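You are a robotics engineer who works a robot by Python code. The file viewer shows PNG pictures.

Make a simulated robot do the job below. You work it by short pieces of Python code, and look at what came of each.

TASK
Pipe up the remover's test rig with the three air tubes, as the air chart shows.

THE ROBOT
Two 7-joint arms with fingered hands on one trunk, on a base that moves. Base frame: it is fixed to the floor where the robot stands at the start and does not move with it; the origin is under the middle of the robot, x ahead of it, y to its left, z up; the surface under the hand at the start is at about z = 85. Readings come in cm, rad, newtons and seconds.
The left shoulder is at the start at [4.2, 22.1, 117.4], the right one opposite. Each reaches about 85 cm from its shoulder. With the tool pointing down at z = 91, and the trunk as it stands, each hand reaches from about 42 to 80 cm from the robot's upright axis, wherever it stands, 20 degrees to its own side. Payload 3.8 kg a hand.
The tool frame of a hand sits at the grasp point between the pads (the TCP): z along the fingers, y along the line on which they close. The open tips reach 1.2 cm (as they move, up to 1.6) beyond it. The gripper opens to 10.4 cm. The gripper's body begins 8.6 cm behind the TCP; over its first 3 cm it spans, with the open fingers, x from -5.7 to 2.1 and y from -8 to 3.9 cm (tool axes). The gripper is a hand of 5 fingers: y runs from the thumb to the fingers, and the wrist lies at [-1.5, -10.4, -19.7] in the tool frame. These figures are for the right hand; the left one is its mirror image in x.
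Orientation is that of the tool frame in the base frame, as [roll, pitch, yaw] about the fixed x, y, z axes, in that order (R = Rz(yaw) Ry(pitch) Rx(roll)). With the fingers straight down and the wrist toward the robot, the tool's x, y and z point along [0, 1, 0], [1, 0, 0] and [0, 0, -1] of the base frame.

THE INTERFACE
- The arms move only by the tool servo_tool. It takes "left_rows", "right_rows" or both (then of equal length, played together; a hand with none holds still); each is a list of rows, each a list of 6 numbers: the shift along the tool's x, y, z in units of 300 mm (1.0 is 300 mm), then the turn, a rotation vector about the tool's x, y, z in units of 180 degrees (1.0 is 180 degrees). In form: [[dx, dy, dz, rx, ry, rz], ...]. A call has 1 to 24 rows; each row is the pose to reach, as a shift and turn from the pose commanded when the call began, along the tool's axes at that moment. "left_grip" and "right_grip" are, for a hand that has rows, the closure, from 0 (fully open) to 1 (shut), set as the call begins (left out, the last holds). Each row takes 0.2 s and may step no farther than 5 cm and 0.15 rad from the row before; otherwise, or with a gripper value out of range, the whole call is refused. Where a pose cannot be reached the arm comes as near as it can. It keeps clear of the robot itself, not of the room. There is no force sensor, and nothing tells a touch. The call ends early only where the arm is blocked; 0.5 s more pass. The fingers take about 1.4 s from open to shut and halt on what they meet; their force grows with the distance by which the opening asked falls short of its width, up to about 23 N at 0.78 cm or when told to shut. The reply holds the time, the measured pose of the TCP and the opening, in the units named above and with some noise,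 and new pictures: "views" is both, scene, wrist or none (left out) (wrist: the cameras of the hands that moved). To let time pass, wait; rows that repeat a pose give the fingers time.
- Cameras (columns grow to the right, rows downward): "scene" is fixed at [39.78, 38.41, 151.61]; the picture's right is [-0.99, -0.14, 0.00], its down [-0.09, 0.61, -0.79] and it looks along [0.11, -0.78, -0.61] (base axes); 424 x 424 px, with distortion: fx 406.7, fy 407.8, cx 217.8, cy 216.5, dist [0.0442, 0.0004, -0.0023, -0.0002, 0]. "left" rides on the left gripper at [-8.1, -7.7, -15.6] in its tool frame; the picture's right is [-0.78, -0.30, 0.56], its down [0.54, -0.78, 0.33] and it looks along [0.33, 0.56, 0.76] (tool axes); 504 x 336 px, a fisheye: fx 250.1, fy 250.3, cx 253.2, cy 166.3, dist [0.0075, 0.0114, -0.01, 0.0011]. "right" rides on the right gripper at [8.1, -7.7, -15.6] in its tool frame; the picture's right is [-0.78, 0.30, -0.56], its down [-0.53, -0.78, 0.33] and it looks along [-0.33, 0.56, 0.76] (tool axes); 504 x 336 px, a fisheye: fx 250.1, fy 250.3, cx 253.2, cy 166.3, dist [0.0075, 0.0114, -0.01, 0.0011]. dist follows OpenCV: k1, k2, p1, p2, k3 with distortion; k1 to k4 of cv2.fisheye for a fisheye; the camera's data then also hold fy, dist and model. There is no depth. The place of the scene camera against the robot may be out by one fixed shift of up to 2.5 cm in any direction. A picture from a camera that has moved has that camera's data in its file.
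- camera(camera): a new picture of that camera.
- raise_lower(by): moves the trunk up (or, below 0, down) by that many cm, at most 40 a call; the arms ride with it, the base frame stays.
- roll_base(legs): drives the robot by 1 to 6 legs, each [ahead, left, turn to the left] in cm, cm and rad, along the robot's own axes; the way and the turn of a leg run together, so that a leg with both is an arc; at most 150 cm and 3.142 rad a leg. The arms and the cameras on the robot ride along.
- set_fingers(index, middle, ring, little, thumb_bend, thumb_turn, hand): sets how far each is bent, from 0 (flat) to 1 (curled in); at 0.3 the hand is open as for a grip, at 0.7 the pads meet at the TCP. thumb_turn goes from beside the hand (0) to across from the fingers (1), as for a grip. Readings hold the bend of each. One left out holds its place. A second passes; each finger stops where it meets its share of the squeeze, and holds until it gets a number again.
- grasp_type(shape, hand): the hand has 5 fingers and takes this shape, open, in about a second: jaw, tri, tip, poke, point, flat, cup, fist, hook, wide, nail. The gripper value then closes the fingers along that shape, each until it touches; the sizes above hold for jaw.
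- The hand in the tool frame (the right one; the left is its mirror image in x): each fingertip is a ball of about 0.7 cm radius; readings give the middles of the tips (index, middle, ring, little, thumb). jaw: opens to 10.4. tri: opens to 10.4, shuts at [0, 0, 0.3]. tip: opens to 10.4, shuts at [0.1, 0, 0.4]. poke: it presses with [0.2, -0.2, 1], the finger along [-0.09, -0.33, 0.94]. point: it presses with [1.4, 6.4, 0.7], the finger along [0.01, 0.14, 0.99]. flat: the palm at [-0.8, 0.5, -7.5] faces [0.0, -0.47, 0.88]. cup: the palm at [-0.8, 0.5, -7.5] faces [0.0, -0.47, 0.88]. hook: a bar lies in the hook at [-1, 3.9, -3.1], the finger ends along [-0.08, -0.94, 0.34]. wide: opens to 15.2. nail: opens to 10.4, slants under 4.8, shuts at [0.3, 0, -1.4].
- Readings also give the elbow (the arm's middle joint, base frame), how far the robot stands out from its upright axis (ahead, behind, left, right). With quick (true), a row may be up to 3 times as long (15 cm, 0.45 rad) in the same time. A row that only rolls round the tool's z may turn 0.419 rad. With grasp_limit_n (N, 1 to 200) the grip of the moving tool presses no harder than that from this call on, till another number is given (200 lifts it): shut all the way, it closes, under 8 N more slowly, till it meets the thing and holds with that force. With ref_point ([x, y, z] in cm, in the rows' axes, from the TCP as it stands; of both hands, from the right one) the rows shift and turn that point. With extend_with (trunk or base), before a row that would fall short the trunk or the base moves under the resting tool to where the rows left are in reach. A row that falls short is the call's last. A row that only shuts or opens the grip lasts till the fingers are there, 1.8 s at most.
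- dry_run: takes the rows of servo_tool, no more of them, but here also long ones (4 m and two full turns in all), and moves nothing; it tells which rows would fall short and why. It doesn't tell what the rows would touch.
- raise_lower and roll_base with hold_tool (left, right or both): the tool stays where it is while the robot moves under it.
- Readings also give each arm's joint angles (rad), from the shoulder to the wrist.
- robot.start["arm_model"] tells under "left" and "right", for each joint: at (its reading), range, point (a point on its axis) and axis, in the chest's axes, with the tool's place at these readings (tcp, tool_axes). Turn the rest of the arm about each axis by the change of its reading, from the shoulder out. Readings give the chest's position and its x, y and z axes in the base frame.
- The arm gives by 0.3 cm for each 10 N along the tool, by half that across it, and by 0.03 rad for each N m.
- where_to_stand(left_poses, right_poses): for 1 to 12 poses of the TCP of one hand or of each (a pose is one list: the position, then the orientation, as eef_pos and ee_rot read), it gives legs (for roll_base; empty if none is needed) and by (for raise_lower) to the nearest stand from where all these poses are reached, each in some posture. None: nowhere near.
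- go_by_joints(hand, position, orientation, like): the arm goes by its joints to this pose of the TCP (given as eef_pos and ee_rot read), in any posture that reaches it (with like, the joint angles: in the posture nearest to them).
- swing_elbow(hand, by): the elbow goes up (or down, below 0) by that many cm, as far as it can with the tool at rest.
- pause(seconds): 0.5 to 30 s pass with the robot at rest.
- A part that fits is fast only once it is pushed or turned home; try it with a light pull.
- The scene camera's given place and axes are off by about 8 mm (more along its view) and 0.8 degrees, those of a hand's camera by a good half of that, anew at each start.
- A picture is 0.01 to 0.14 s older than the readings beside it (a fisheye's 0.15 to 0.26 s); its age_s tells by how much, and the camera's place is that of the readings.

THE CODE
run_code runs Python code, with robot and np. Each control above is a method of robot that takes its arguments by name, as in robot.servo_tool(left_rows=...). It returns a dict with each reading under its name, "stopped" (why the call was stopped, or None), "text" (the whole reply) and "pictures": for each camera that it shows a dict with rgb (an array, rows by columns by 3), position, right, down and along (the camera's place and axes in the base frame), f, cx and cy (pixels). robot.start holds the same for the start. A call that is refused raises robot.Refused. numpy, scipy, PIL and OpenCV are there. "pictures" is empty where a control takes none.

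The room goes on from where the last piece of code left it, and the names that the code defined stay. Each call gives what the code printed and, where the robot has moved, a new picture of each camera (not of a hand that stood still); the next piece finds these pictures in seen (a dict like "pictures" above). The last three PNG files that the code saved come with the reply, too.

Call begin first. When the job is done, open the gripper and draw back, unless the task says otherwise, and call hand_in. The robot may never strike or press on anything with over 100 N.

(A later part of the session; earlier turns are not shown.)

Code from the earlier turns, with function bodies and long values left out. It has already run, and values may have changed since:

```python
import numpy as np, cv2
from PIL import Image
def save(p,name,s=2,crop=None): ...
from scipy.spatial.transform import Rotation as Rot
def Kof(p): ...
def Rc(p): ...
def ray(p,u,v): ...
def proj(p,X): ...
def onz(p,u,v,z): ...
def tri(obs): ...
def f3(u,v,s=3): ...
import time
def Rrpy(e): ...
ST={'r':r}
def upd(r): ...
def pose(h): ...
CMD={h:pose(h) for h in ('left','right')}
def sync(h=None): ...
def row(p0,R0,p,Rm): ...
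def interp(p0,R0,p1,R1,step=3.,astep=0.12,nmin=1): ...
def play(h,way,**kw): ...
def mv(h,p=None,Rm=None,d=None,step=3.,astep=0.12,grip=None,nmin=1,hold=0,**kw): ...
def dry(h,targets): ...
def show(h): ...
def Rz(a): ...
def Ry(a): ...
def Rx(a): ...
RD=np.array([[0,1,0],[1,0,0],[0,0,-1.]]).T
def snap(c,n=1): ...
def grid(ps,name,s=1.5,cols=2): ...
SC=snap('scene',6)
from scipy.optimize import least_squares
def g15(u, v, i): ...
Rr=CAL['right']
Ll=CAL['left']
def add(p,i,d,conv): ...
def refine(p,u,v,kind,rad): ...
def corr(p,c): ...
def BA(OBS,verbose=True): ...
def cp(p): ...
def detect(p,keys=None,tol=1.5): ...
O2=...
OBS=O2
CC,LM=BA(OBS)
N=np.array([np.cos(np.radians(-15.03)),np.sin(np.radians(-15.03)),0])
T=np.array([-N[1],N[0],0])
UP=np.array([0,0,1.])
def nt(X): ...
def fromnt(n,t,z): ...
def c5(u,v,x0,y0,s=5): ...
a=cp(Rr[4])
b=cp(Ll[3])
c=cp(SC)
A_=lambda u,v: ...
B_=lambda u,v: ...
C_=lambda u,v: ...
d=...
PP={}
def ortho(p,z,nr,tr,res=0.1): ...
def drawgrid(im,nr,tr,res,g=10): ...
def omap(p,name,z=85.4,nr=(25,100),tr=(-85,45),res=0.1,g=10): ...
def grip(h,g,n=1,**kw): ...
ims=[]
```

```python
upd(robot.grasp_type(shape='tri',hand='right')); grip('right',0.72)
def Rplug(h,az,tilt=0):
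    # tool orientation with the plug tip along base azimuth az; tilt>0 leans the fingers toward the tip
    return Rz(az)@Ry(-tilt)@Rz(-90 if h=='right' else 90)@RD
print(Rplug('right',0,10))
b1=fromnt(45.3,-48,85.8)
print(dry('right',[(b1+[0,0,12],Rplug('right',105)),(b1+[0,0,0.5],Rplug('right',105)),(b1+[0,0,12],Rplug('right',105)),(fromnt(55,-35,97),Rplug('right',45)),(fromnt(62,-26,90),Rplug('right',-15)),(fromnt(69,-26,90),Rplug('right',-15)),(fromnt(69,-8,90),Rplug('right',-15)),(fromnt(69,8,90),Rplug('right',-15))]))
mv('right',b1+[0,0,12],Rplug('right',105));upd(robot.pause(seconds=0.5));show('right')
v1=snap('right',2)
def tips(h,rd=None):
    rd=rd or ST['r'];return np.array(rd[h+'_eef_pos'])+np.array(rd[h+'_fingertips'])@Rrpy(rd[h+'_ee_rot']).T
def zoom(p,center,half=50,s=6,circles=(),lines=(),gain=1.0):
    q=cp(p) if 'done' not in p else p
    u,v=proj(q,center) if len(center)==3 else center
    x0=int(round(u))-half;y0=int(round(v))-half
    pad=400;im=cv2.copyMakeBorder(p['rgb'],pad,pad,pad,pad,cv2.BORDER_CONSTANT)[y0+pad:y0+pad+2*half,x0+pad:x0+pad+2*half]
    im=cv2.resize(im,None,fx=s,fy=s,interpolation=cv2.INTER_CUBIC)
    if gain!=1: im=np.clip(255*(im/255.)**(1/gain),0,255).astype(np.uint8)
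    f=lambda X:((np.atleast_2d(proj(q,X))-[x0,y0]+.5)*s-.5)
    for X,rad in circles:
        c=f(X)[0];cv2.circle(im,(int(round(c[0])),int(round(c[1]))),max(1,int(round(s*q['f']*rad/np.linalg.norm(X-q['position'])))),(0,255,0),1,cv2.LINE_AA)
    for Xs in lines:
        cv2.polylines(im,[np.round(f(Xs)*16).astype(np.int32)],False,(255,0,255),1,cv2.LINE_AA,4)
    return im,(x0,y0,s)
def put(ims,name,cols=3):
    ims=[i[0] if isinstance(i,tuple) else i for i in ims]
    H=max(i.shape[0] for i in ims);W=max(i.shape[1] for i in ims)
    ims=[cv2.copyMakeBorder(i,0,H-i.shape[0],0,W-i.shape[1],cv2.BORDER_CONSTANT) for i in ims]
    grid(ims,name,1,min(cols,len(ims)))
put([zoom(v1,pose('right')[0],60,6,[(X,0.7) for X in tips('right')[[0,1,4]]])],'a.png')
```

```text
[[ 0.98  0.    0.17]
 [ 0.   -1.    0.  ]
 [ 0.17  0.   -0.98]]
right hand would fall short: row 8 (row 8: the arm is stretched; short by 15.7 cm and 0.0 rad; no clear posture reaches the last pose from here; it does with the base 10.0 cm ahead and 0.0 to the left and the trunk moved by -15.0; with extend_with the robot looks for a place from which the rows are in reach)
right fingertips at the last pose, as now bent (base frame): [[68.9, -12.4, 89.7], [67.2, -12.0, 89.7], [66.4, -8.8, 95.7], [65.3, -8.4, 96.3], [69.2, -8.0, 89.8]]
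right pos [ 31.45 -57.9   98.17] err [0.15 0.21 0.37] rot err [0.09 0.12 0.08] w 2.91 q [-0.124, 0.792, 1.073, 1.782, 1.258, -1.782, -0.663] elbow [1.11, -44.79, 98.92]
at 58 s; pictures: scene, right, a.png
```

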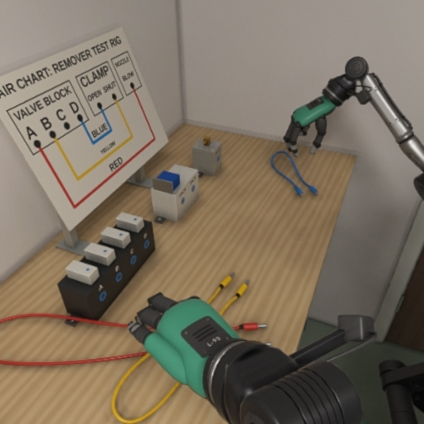

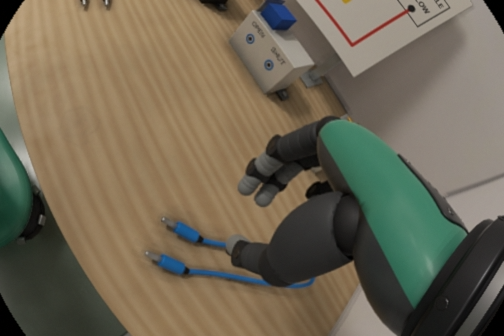

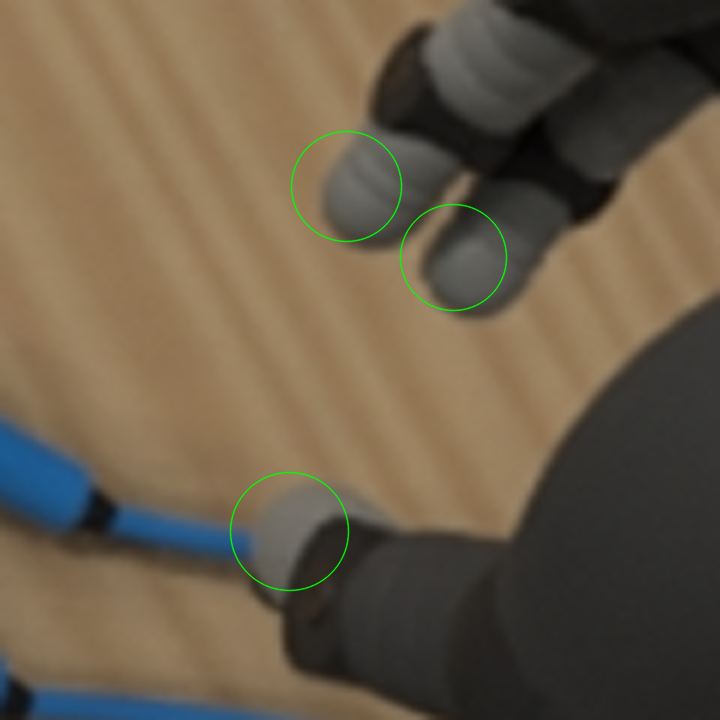

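```python
pl=Ll[3];pr=Rr[3]
Z=[]
for p,h in [(pl,'left'),(pr,'right')]:
    tp=tips(h,p['rd'])
    Z.append(zoom(p,tp[0],25,10,[(X,0.7) for X in tp[[0,1]]],gain=1.4));Z.append(zoom(p,tp[4],25,10,[(X,0.7) for X in tp[[4]]],gain=1.4))
tp=tips('right',v1['rd'])
Z.append(zoom(v1,tp[:2].mean(0),25,10,[],gain=1.4));Z.append(zoom(v1,tp[4],25,10,[],gain=1.4))
put(Z,'a.png',2);print([z[1] for z in Z])
for p,h in [(pl,'left'),(pr,'right'),(v1,'right')]: print(proj(p,tips(h,p['rd'])[[0,1,4]]).ravel(),proj(cp(p),tips(h,p['rd'])[[0,1,4]]).ravel())
```

```text
[(214, 127, 10), (253, 257, 10), (234, 125, 10), (190, 268, 10), (225, 166, 10), (207, 217, 10)]
[242.64 152.68 228.95 162.2  282.52 285.27] [238.68 152.46 225.4  161.89 277.56 281.92]
[265.69 150.96 279.44 162.86 225.55 284.81] [258.68 150.25 273.5  162.7  214.81 293.31]
[249.82 183.11 266.29 194.35 241.18 236.85] [241.33 184.64 259.14 196.38 231.73 242.14]
at 58 s; pictures: a.png
```

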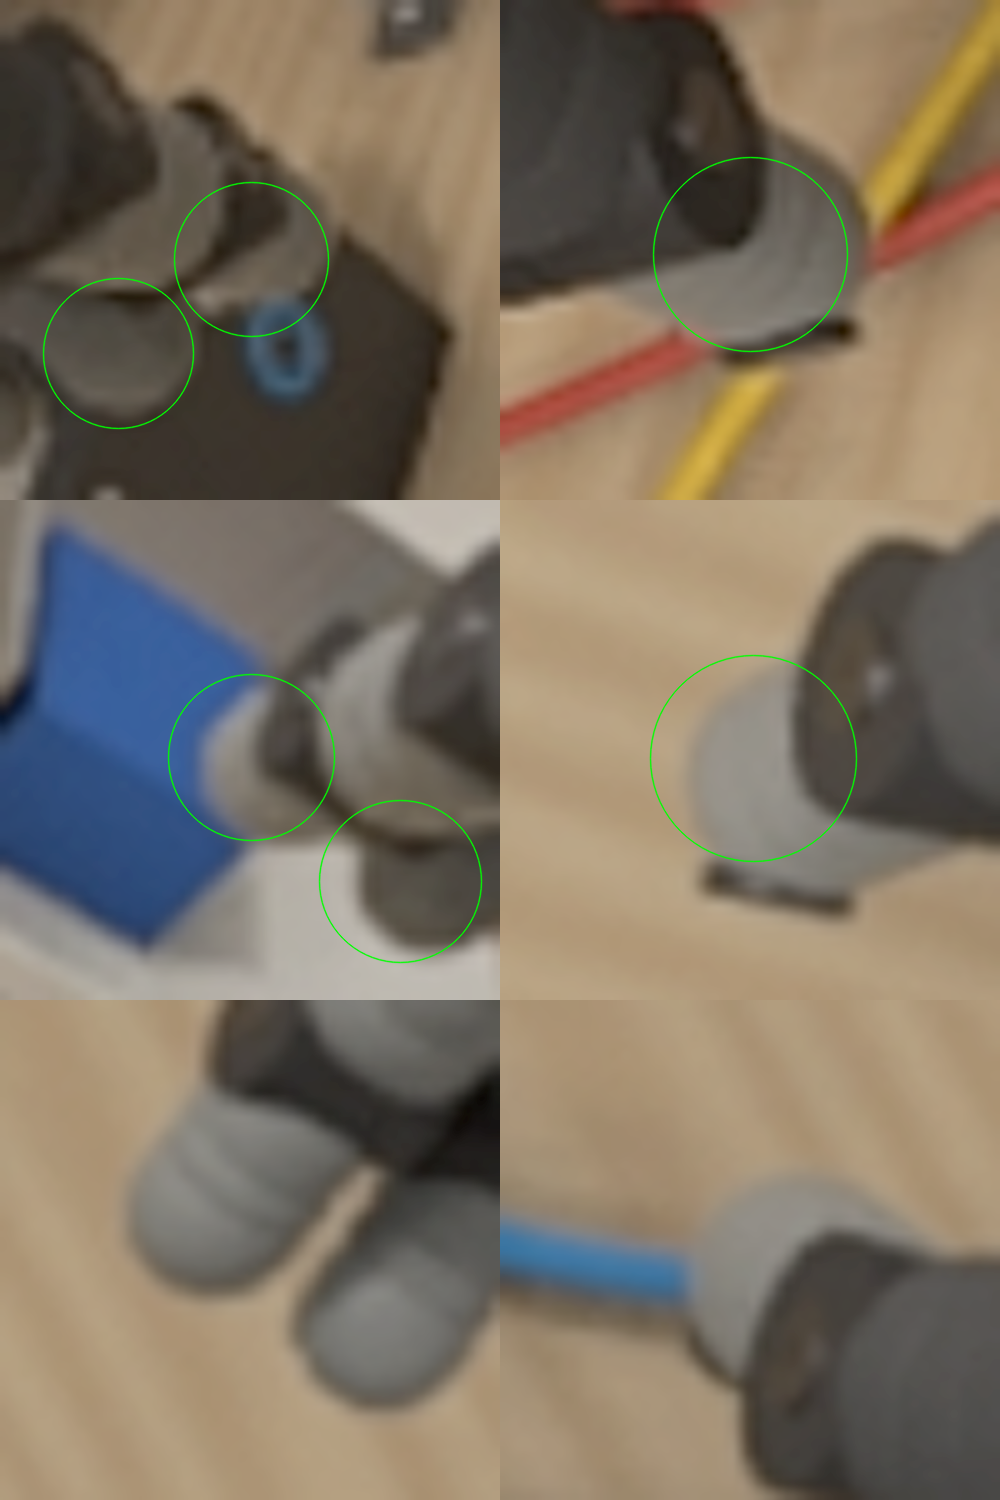

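```python
FT=[]
def ft(p,h,i,u,v): FT.append((p,tips(h,p['rd'])[i],u,v))
ft(v1,'right',0,245.7,186.8);ft(v1,'right',1,262.5,198.3);ft(v1,'right',4,235.5,244)
ft(pr,'right',0,261,151.5);ft(pr,'right',1,276.3,162.7);ft(pr,'right',4,217.5,294.5)
ft(pl,'left',0,239,150.5);ft(pl,'left',1,225.3,160.5);ft(pl,'left',4,280,281)
def BA(OBS,verbose=True,wft=0.35):
    names=sorted(set(o[0] for o in OBS));cams=['left','right','scene']
    X0=np.array([LM[k] for k in names]);ps=list({id(o[1]):o[1] for o in OBS}.values())
    G=[([names.index(o[0]) for o in OBS if o[1] is p],np.array([o[2:] for o in OBS if o[1] is p])) for p in ps]
    nX=len(names)*3
    def res(x,parts=False):
        C={c:x[6*i:6*i+6] for i,c in enumerate(cams)};X=x[18:18+nX].reshape(-1,3);D=x[18+nX:].reshape(-1,6);out=[]
        for p,(ii,uv),dd in zip(ps,G,D):
            out.append(np.atleast_2d(proj(corr(p,C[p['cam']]+dd),X[ii]))-uv)
        fo=np.array([proj(corr(p,C[p['cam']]),X_)-[u,v] for p,X_,u,v in FT])
        if parts: return out,fo,D
        pri=[np.r_[C[c][:3]/(0.6 if c!='scene' else 1.5),C[c][3:]/0.012]*0.2 for c in cams]
        return np.r_[np.vstack(out).ravel(),fo.ravel()*wft,np.ravel(pri),(D/np.r_[[0.05]*3,[0.001]*3]*0.2).ravel()]
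    s=least_squares(res,np.r_[np.ravel([CC[c] for c in cams]),X0.ravel(),np.zeros(6*len(ps))],loss='soft_l1',f_scale=0.5,x_scale='jac')
    C={c:s.x[6*i:6*i+6] for i,c in enumerate(cams)};L_=dict(zip(names,s.x[18:18+nX].reshape(-1,3)))
    out,fo,D=res(s.x,True)
    if verbose:
        print('rms',np.vstack(out).std(),'ft',fo.ravel())
        for c in cams: print(c,C[c][:3],np.degrees(C[c][3:]))
        for k in ['A','B','D','OPEN','SHUT','BLOW']: print(k,L_[k],nt(L_[k]))
        print('pose dev',D[:,:3].std(0),np.degrees(D[:,3:].std(0)))
    return C,L_
views=[v1]
for p,Rm in [(b1+[6,2,10],Rplug('right',70,0)),(b1+[14,6,9],Rplug('right',120,-25)),(b1+[10,10,12],Rz(-30)@Rplug('right',60,30))]:
    mv('right',p,Rm);upd(robot.pause(seconds=0.5));show('right');views.append(snap('right',2))
grid(views,'g.png')
```

```text
right pos [ 37.36 -56.02  95.96] err [0.06 0.09 0.16] rot err [0.01 0.03 0.19] w 2.91 q [-0.087, 0.724, 0.848, 1.977, 0.815, -1.592, 0.014] elbow [2.21, -43.16, 97.0]
right pos [ 45.27 -51.97  95.  ] err [-0.03  0.14  0.2 ] rot err [ 0.06 -0.06 -0.1 ] w 2.91 q [-0.075, 0.871, 0.606, 1.902, 1.045, -1.297, -0.77] elbow [3.48, -45.64, 99.72]
right pos [ 41.36 -48.13  97.86] err [ 0.06 -0.02  0.06] rot err [ 0.04 -0.01 -0.02] w 2.91 q [0.079, 0.374, 0.733, 2.269, 0.421, -1.637, 0.813] elbow [5.27, -34.48, 90.8]
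at 66 s; pictures: scene, right, g.png
```

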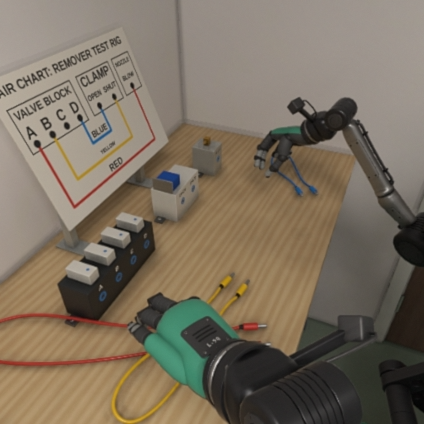

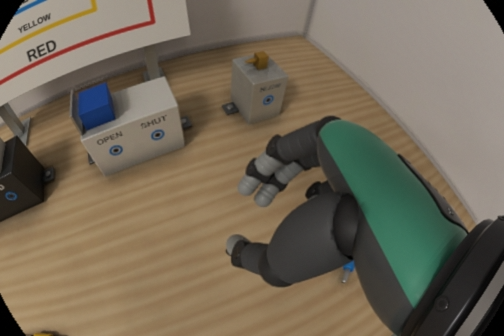

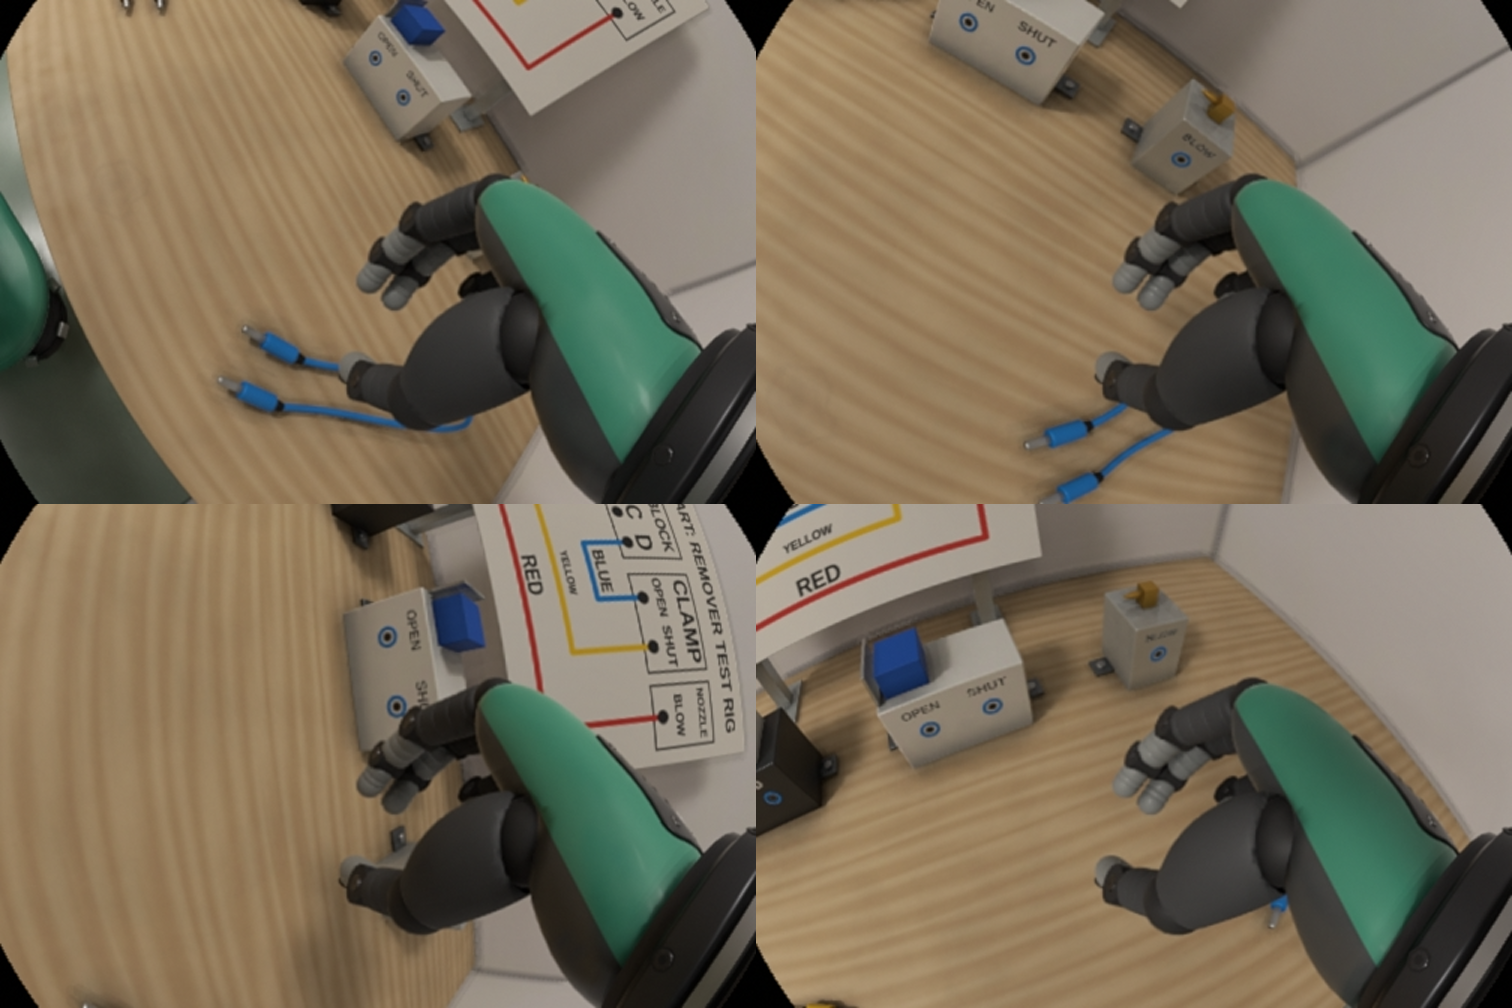

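```python
for p,keys in zip(views,[['OPEN','SHUT','cBL'],['OPEN','SHUT','BLOW'],['OPEN','cD','cO','cS','cBL'],['D','OPEN','SHUT','BLOW']]):
    o=detect(p,keys,3.5);print([(k,np.round(np.array([u,v])-proj(cp(p),LM[k]),1)) for k,_,u,v in o]);OBS+=o
t0=time.time();CC,LM=BA(OBS);print(time.time()-t0)
Z=[zoom(views[0],(175,245),40,9),zoom(views[1],(210,296),40,9)]
put(Z,'a.png');print([z[1] for z in Z])
```

```text
[('OPEN', array([1.2, 0.2])), ('SHUT', array([1.3, 0.1])), ('cBL', array([1.3, 0.5]))]
[('OPEN', array([ 0.8, -1.5])), ('SHUT', array([ 0.9, -1.4])), ('BLOW', array([ 0.4, -0.6]))]
[('OPEN', array([ 2. , -1.2])), ('cD', array([ 1.1, -0.4])), ('cO', array([ 1.1, -0.6])), ('cS', array([ 1.1, -0.6])), ('cBL', array([ 1.2, -0.8]))]
[('D', array([-0.5,  1.6])), ('OPEN', array([0.1, 1.5])), ('SHUT', array([0.3, 1.5])), ('BLOW', array([0.5, 1.6]))]
rms 0.08614366081976058 ft [-1.19 -0.99 -0.25 -0.68 -0.44 -0.3   0.69 -0.28  0.12  1.06  0.73  0.74  0.36  0.35  0.65 -0.14 -1.29 -0.  ]
left [ 0.19  0.16 -0.3 ] [-0.06  0.29  0.25]
right [ 0.32 -0.22  1.31] [-0.32  0.21  0.18]
scene [-1.3   1.3   1.08] [-0.27  0.47  0.09]
A [ 69.98 -10.4   89.63] [70.28  8.1  89.63]
B [ 68.59 -15.61  89.61] [70.29  2.71 89.61]
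D [ 65.78 -26.02  89.62] [70.28 -8.08 89.62]
OPEN [ 61.14 -43.31  89.62] [ 70.28 -25.97  89.62]
SHUT [ 59.59 -49.1   89.6 ] [ 70.29 -31.97  89.6 ]
BLOW [ 55.22 -65.54  89.61] [ 70.32 -48.98  89.61]
pose dev [0.03 0.04 0.03] [0.03 0.03 0.03]
6.33513331413269
[(135, 205, 9), (170, 256, 9)]
at 66 s; pictures: a.png
```

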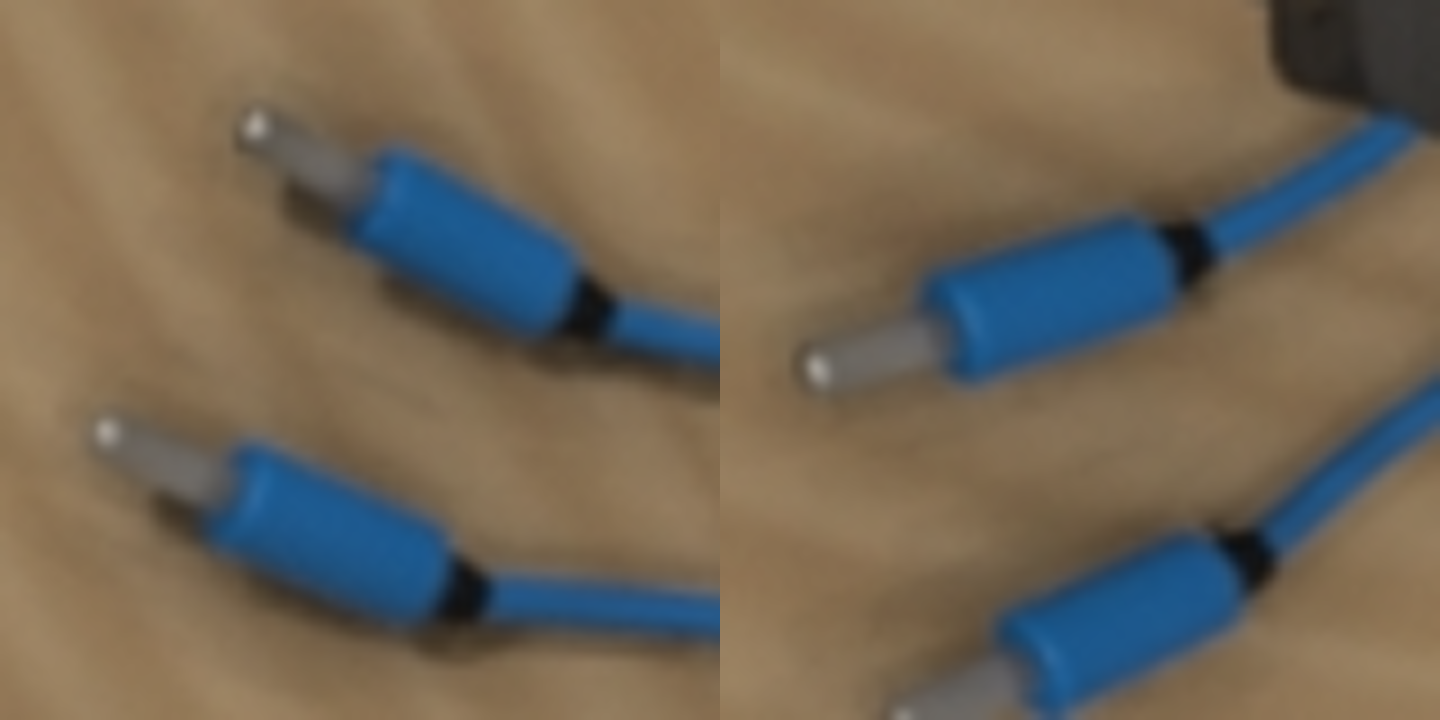

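```python
def zc(z,u,v):
    x0,y0,s=z[1];return ((u+.5)/s-.5+x0,(v+.5)/s-.5+y0)
SEG=[(0,1.8,0.3),(-2.6,0,0.68),(-3.4,-2.6,0.42)]
def pluglines(p,F,a,seg=None):
    q=cp(p) if 'done' not in p else p
    v=F-q['position'];e1=np.cross(a,v);e1/=np.linalg.norm(e1);e2=np.cross(a,e1);th=np.linspace(0,2*np.pi,25)[:,None];out=[]
    for s0,s1,rad in (seg or SEG):
        for sg in (1,-1): out.append(np.array([F+a*s0+sg*rad*e1,F+a*s1+sg*rad*e1]))
        for s in (s0,s1): out.append(F+a*s+rad*(np.cos(th)*e1+np.sin(th)*e2))
    return out
def dirv(az,el): return np.array([np.cos(az)*np.cos(el),np.sin(az)*np.cos(el),np.sin(el)])
def fitplug(obs,F0,a0,z=None,wz=30,wel=20,el0=None):
    # obs: (picture,s,u,v); F = centre of the sleeve's front face
    def res(x):
        a=dirv(x[3],x[4]);o=[proj(cp(p) if 'done' not in p else p,x[:3]+a*s)-[u,v] for p,s,u,v in obs]
        pri=[(x[2]-z)*wz if z is not None else 0,(x[4]-el0)*wel if el0 is not None else 0]
        return np.r_[np.ravel(o),pri]
    s=least_squares(res,np.r_[F0,np.arctan2(a0[1],a0[0]),np.arcsin(a0[2])])
    print('F',s.x[:3],'nt',nt(s.x[:3]),'az,el',np.degrees(s.x[3:]),'res',s.fun[:-2])
    return s.x[:3],dirv(*s.x[3:])
F1,a1=fitplug([(views[0],1.55,*zc(Z[0],262,131)),(views[0],0,*zc(Z[0],375,195)),(views[0],-3.4,*zc(Z[0],603,315)),(views[1],1.55,*zc(Z[1],825-720,368)),(views[1],0,*zc(Z[1],948-720,332)),(views[1],-3.4,*zc(Z[1],1205-720,243))],b1,dirv(1.8,0))
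F2,a2=fitplug([(views[0],1.55,*zc(Z[0],112,437)),(views[0],0,*zc(Z[0],232,493)),(views[0],-3.4,*zc(Z[0],478,597)),(views[1],0,*zc(Z[1],1028-720,672)),(views[1],-3.4,*zc(Z[1],1266-720,548))],b1,dirv(1.8,0))
put([zoom(p,c,40,9,lines=pluglines(p,F1,a1)+pluglines(p,F2,a2)) for p,c in [(views[0],(175,245)),(views[1],(210,296))]],'a.png')
```

```text
F [ 31.01 -56.21  85.87] nt [ 44.53 -46.25  85.87] az,el [107.11   1.74] res [ 0.31  0.65 -0.15 -0.17  0.11 -0.78  0.05 -0.27  0.19 -0.23 -0.31  0.91]
F [ 26.96 -57.21  85.98] nt [ 40.88 -48.26  85.98] az,el [109.4    4.27] res [ 0.36  0.6   0.09 -0.06  0.15 -0.79 -0.09 -0.59 -0.25  1.2 ]
at 66 s; pictures: a.png
```

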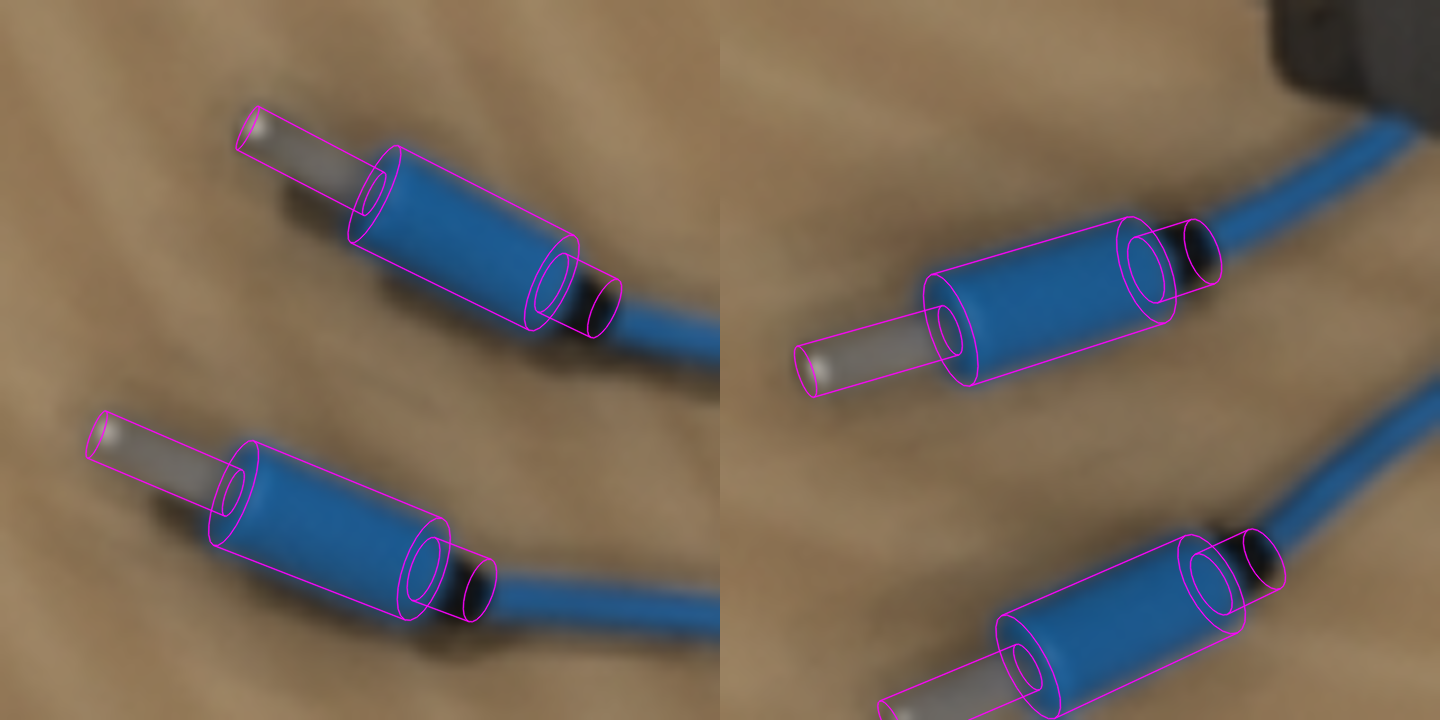

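```python
def goto(h,p,Rm=None,it=3,tol=0.04,**kw):
    # move, then trim the command till the reading matches
    p=np.array(p,float);Rm=CMD[h][1] if Rm is None else Rm
    r=mv(h,p,Rm,**kw)
    if r.get('bad'): return r
    for i in range(it):
        pm,Rmm=pose(h);e=p-pm;er=Rot.from_matrix(Rm@Rmm.T)
        if np.linalg.norm(e)<tol and er.magnitude()<0.006: break
        if np.linalg.norm(e)>0.7: print('large err',e);break
        r=mv(h,CMD[h][0]+e,er.as_matrix()@CMD[h][1],hold=1)
    print('goto',h,'err',pose(h)[0]-p,'cmd-off',CMD[h][0]-p)
    return r
az=np.degrees(np.arctan2(a1[1],a1[0]));Rg=Rplug('right',az)
G=F1-1.45*a1;G[2]=86.25
mv('right',G+[0,0,8],Rg)
grip('right',0.73)
goto('right',G+[0,0,2.5],Rg);show('right');print(ST['r']['right_fingertips'])
v=snap('right',2)
put([zoom(v,F1-a1,50,7,lines=pluglines(v,F1,a1)+pluglines(v,F2,a2))],'a.png')
```

```text
goto right err [ 0.05  0.16 -0.12] cmd-off [ 0.07 -0.06 -0.15]
right pos [ 31.49 -57.44  88.63] err [-0.01  0.22  0.03] rot err [0.16 0.06 0.12] w 2.88 q [-0.182, 0.642, 0.995, 1.733, 1.206, -1.625, -0.845] elbow [-0.46, -41.32, 95.9]
[[0.87, 2.11, 0.36], [-0.91, 2.17, 0.41], [-2.53, -0.67, -5.6], [-3.66, -0.79, -6.24], [0.03, -2.19, 0.34]]
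at 73 s; pictures: scene, right, a.png
```

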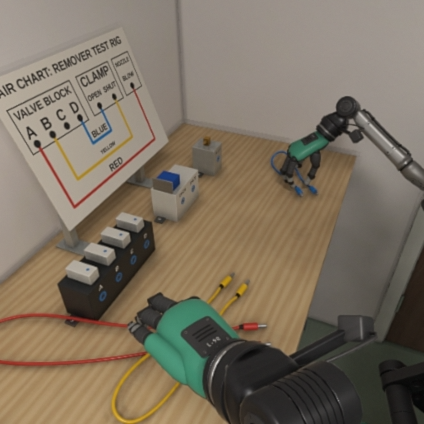

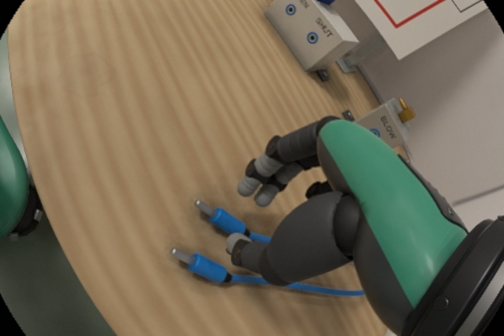

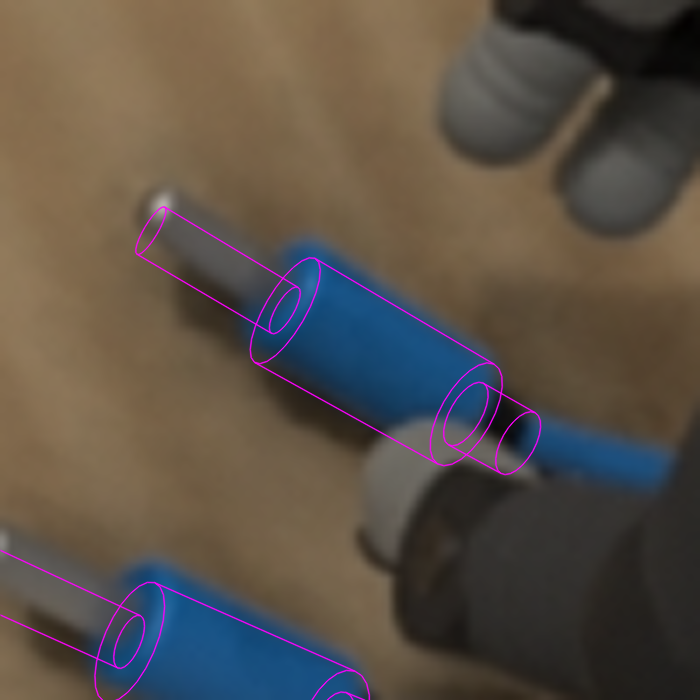

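```python
zz=zoom(v,F1-a1,50,7)
ob=[(views[0],1.55,*zc(Z[0],262,131)),(views[0],0,*zc(Z[0],375,195)),(views[0],-3.4,*zc(Z[0],603,315)),(views[1],1.55,*zc(Z[1],825-720,368)),(views[1],0,*zc(Z[1],948-720,332)),(views[1],-3.4,*zc(Z[1],1205-720,243)),(v,1.55,*zc(zz,168,213)),(v,0,*zc(zz,276,293)),(v,-3.4,*zc(zz,517,425))]
F1,a1=fitplug(ob,F1,a1)
print([(k,np.round(np.array([u,w])-proj(cp(v),LM[k]),1)) for k,_,u,w in detect(v,['OPEN','SHUT'],4)])
for i in range(4):
    upd(robot.pause(seconds=0.5));print('pause',pose('right')[0]-CMD['right'][0])
for i in range(3):
    mv('right',hold=1);print('hold',pose('right')[0]-CMD['right'][0])
for d in [(0,0,0.1),(0,0,0.1),(0,0,0.1),(0,-0.1,0),(0,-0.1,0),(0,-0.1,0),(0,0.1,0),(0,0.1,0),(0,0.1,0),(0,0,-0.3)]:
    mv('right',d=d,hold=1);print(d,pose('right')[0]-CMD['right'][0],pose('right')[0],ST['r']['chest position'])
```

```text
F [ 31.02 -56.05  86.14] nt [ 44.49 -46.09  86.14] az,el [106.92   2.55] res [-0.04 -0.8  -0.47 -1.47 -0.18 -1.79 -0.56 -0.05 -0.32 -0.03 -0.67  1.09  0.25  1.69  1.3   0.32  0.22  0.98]
[('OPEN', array([-1.1, -0.2])), ('SHUT', array([-0.9, -0.6]))]
pause [-0.02  0.22  0.02]
pause [-0.02  0.22  0.01]
pause [-0.02  0.22  0.02]
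pause [-0.02  0.22  0.02]
hold [-0.02  0.22  0.02]
hold [-0.02  0.22  0.02]
hold [-0.02  0.22  0.02]
(0, 0, 0.1) [-0.01  0.22 -0.03] [ 31.49 -57.44  88.67] [0.38, -0.06, 117.87]
(0, 0, 0.1) [0.15 0.11 0.21] [ 31.65 -57.55  89.01] [0.38, -0.06, 117.87]
(0, 0, 0.1) [-0.    0.22  0.07] [ 31.5  -57.44  88.97] [0.38, -0.06, 117.87]
(0, -0.1, 0) [0.09 0.23 0.17] [ 31.59 -57.53  89.07] [0.38, -0.06, 117.87]
(0, -0.1, 0) [0.02 0.15 0.13] [ 31.52 -57.71  89.03] [0.38, -0.06, 117.87]
(0, -0.1, 0) [-0.14  0.09 -0.05] [ 31.36 -57.87  88.85] [0.38, -0.06, 117.87]
(0, 0.1, 0) [-0.16  0.18  0.04] [ 31.34 -57.68  88.94] [0.38, -0.06, 117.87]
(0, 0.1, 0) [-0.12  0.2  -0.01] [ 31.38 -57.56  88.89] [0.38, -0.06, 117.87]
(0, 0.1, 0) [-0.04  0.04  0.18] [ 31.46 -57.62  89.08] [0.38, -0.06, 117.87]
(0, 0, -0.3) [-0.04  0.12  0.08] [ 31.46 -57.54  88.68] [0.38, -0.05, 117.87]
at 82 s; pictures: scene
```

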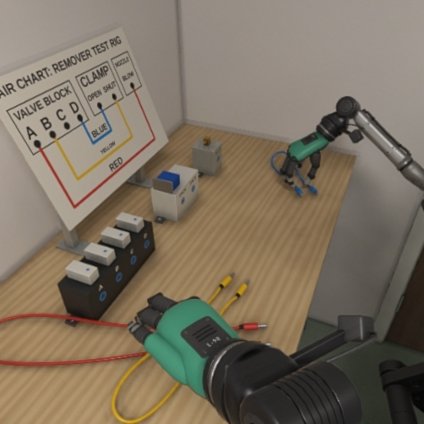

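```python
F1,a1=fitplug(ob[-3:],F1,a1,z=85.85,el0=0)
az=np.degrees(np.arctan2(a1[1],a1[0]));Rg=Rplug('right',az)
G=F1-1.45*a1-np.array([-0.03,0.15,0])
for z in [87.2,86.7,86.45,86.25,86.05]:
    mv('right',[G[0],G[1],z],Rg,hold=1,step=1);r=ST['r']
    print(z,pose('right')[0],np.array(r['right_fingertips'])[[0,1,4]].ravel(),tips('right')[[0,1,4],2])
v=snap('right',2)
put([zoom(v,F1-a1,50,7,lines=pluglines(v,F1,a1))],'a.png')
```

```text
F [ 31.18 -56.01  85.85] nt [ 44.64 -46.01  85.85] az,el [105.65  -0.09] res [-0.39  0.53  0.58 -0.79 -0.2   0.26]
87.2 [ 31.67 -57.44  87.49] [ 0.87  2.11  0.36 -0.91  2.17  0.41  0.03 -2.19  0.34] [87.13 87.08 87.15]
86.7 [ 31.49 -57.35  86.93] [ 0.87  2.11  0.36 -0.91  2.17  0.41  0.03 -2.19  0.34] [86.57 86.52 86.59]
86.45 [ 31.57 -57.47  86.57] [ 0.87  2.11  0.36 -0.91  2.17  0.41  0.03 -2.19  0.34] [86.21 86.16 86.23]
86.25 [ 31.52 -57.55  86.5 ] [ 0.87  2.11  0.36 -0.91  2.17  0.41  0.03 -2.19  0.34] [86.13 86.08 86.17]
86.05 [ 31.49 -57.55  86.29] [ 0.87  2.11  0.36 -0.94  2.14  0.35  0.03 -2.19  0.34] [85.92 85.94 85.96]
at 85 s; pictures: scene, right, a.png
```

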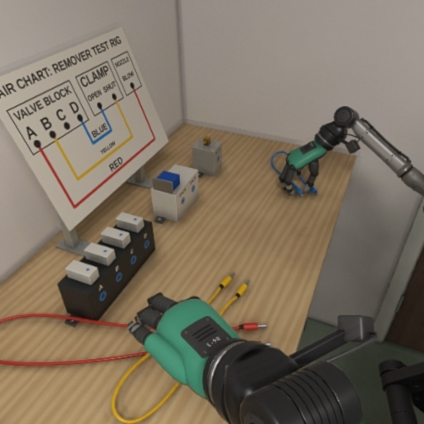

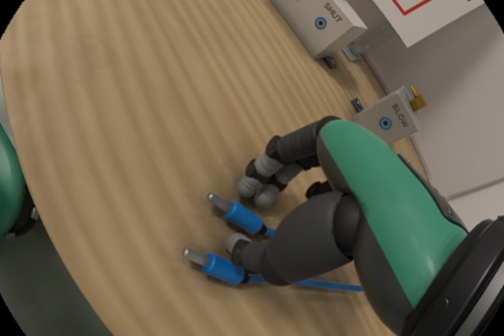

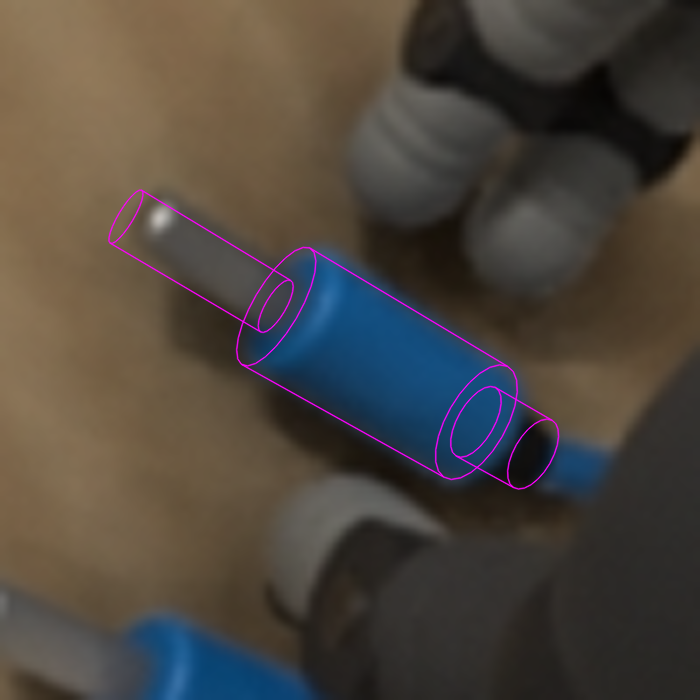

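```python
def ftp(h): r=ST['r'];print('w',r[h+'_grip_width'],'tips',np.array(r[h+'_fingertips'])[[0,1,4]].ravel(),'bend',r[h+'_bend'])
mv('right',d=-0.12*a1)
grip('right',0.84);ftp('right')
grip('right',1.0,3);ftp('right');show('right')
va=snap('right',2)
mv('right',d=(0,0,3),step=0.8,hold=2);ftp('right');show('right')
vb=snap('right',2)
put([zoom(va,(240,215),50,7),zoom(vb,(240,215),50,7)],'a.png')
```

```text
w 1.66 tips [ 0.79  1.33  0.28 -0.93  1.39  0.39  0.15 -1.02  0.18] bend [0.65, 0.65, 0.99, 1.0, 0.64, 1.0]
w 1.38 tips [ 0.92  1.29  0.24 -0.9   1.27  0.32  0.15 -1.02  0.18] bend [0.66, 0.67, 1.0, 1.0, 0.66, 1.0]
right pos [ 31.55 -57.63  86.25] err [-0.08  0.04  0.2 ] rot err [-0.14  0.29  0.06] w 1.38 q [-0.194, 0.606, 0.969, 1.721, 1.162, -1.567, -0.857] elbow [-1.17, -40.78, 95.43]
w 1.37 tips [ 0.92  1.29  0.24 -0.9   1.27  0.32  0.15 -1.02  0.18] bend [0.66, 0.67, 1.0, 1.0, 0.66, 1.0]
right pos [ 31.7  -57.62  89.14] err [0.07 0.05 0.09] rot err [-0.11  0.18  0.01] w 1.37 q [-0.185, 0.644, 0.997, 1.751, 1.185, -1.62, -0.808] elbow [-0.66, -41.28, 95.85]
at 89 s; pictures: scene, right, a.png
```

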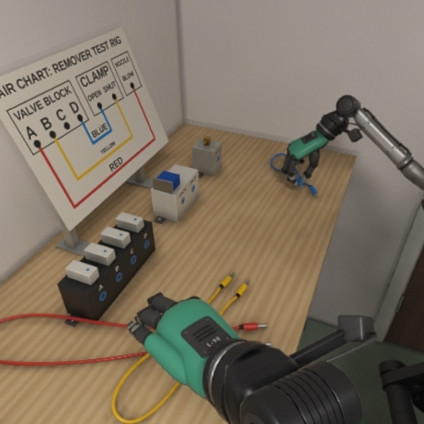

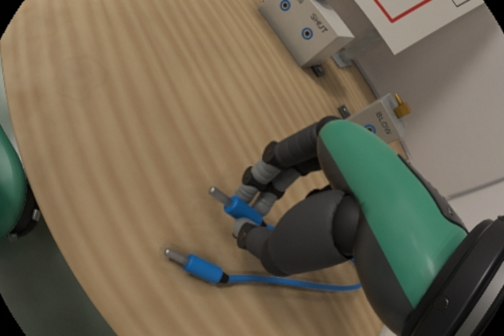

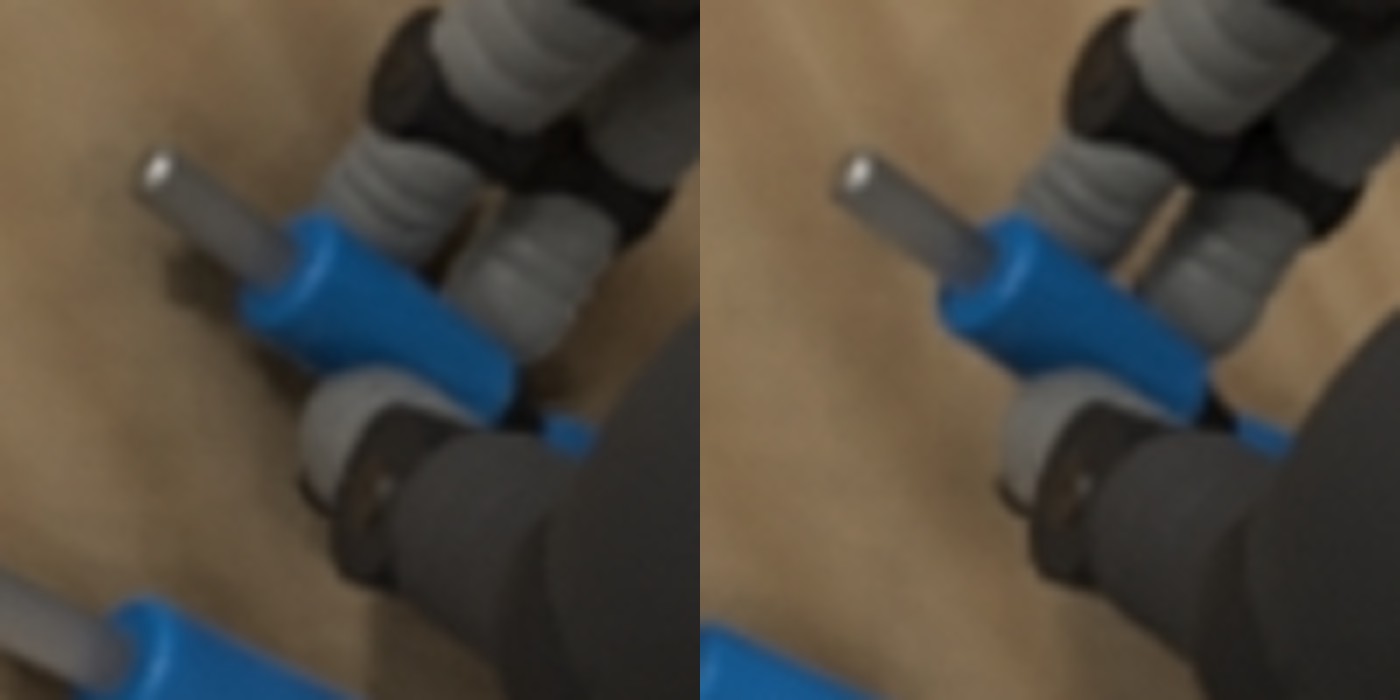

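```python
AZN=-15.03
mv('right',fromnt(48,-46,92),Rplug('right',95),step=2,astep=0.1)
mv('right',fromnt(55,-36,92),Rplug('right',40),step=2,astep=0.1)
mv('right',fromnt(61,-26,90),Rplug('right',AZN),step=2,astep=0.1,hold=2);show('right');ftp('right')
vb=snap('right',2);sc=snap('scene',3)
save(sc,'a.png',4,(120,80,370,280))
```

```text
right pos [ 52.2  -40.84  90.08] err [0.03 0.09 0.08] rot err [-0.06  0.13 -0.1 ] w 1.33 q [0.764, 0.058, 0.176, 1.443, -0.801, -2.012, 1.272] elbow [24.27, -24.34, 95.85]
w 1.33 tips [ 0.92  1.29  0.24 -0.77  1.28  0.28  0.15 -1.02  0.18] bend [0.66, 0.67, 1.0, 1.0, 0.66, 1.0]
at 96 s; pictures: scene, right, a.png
```

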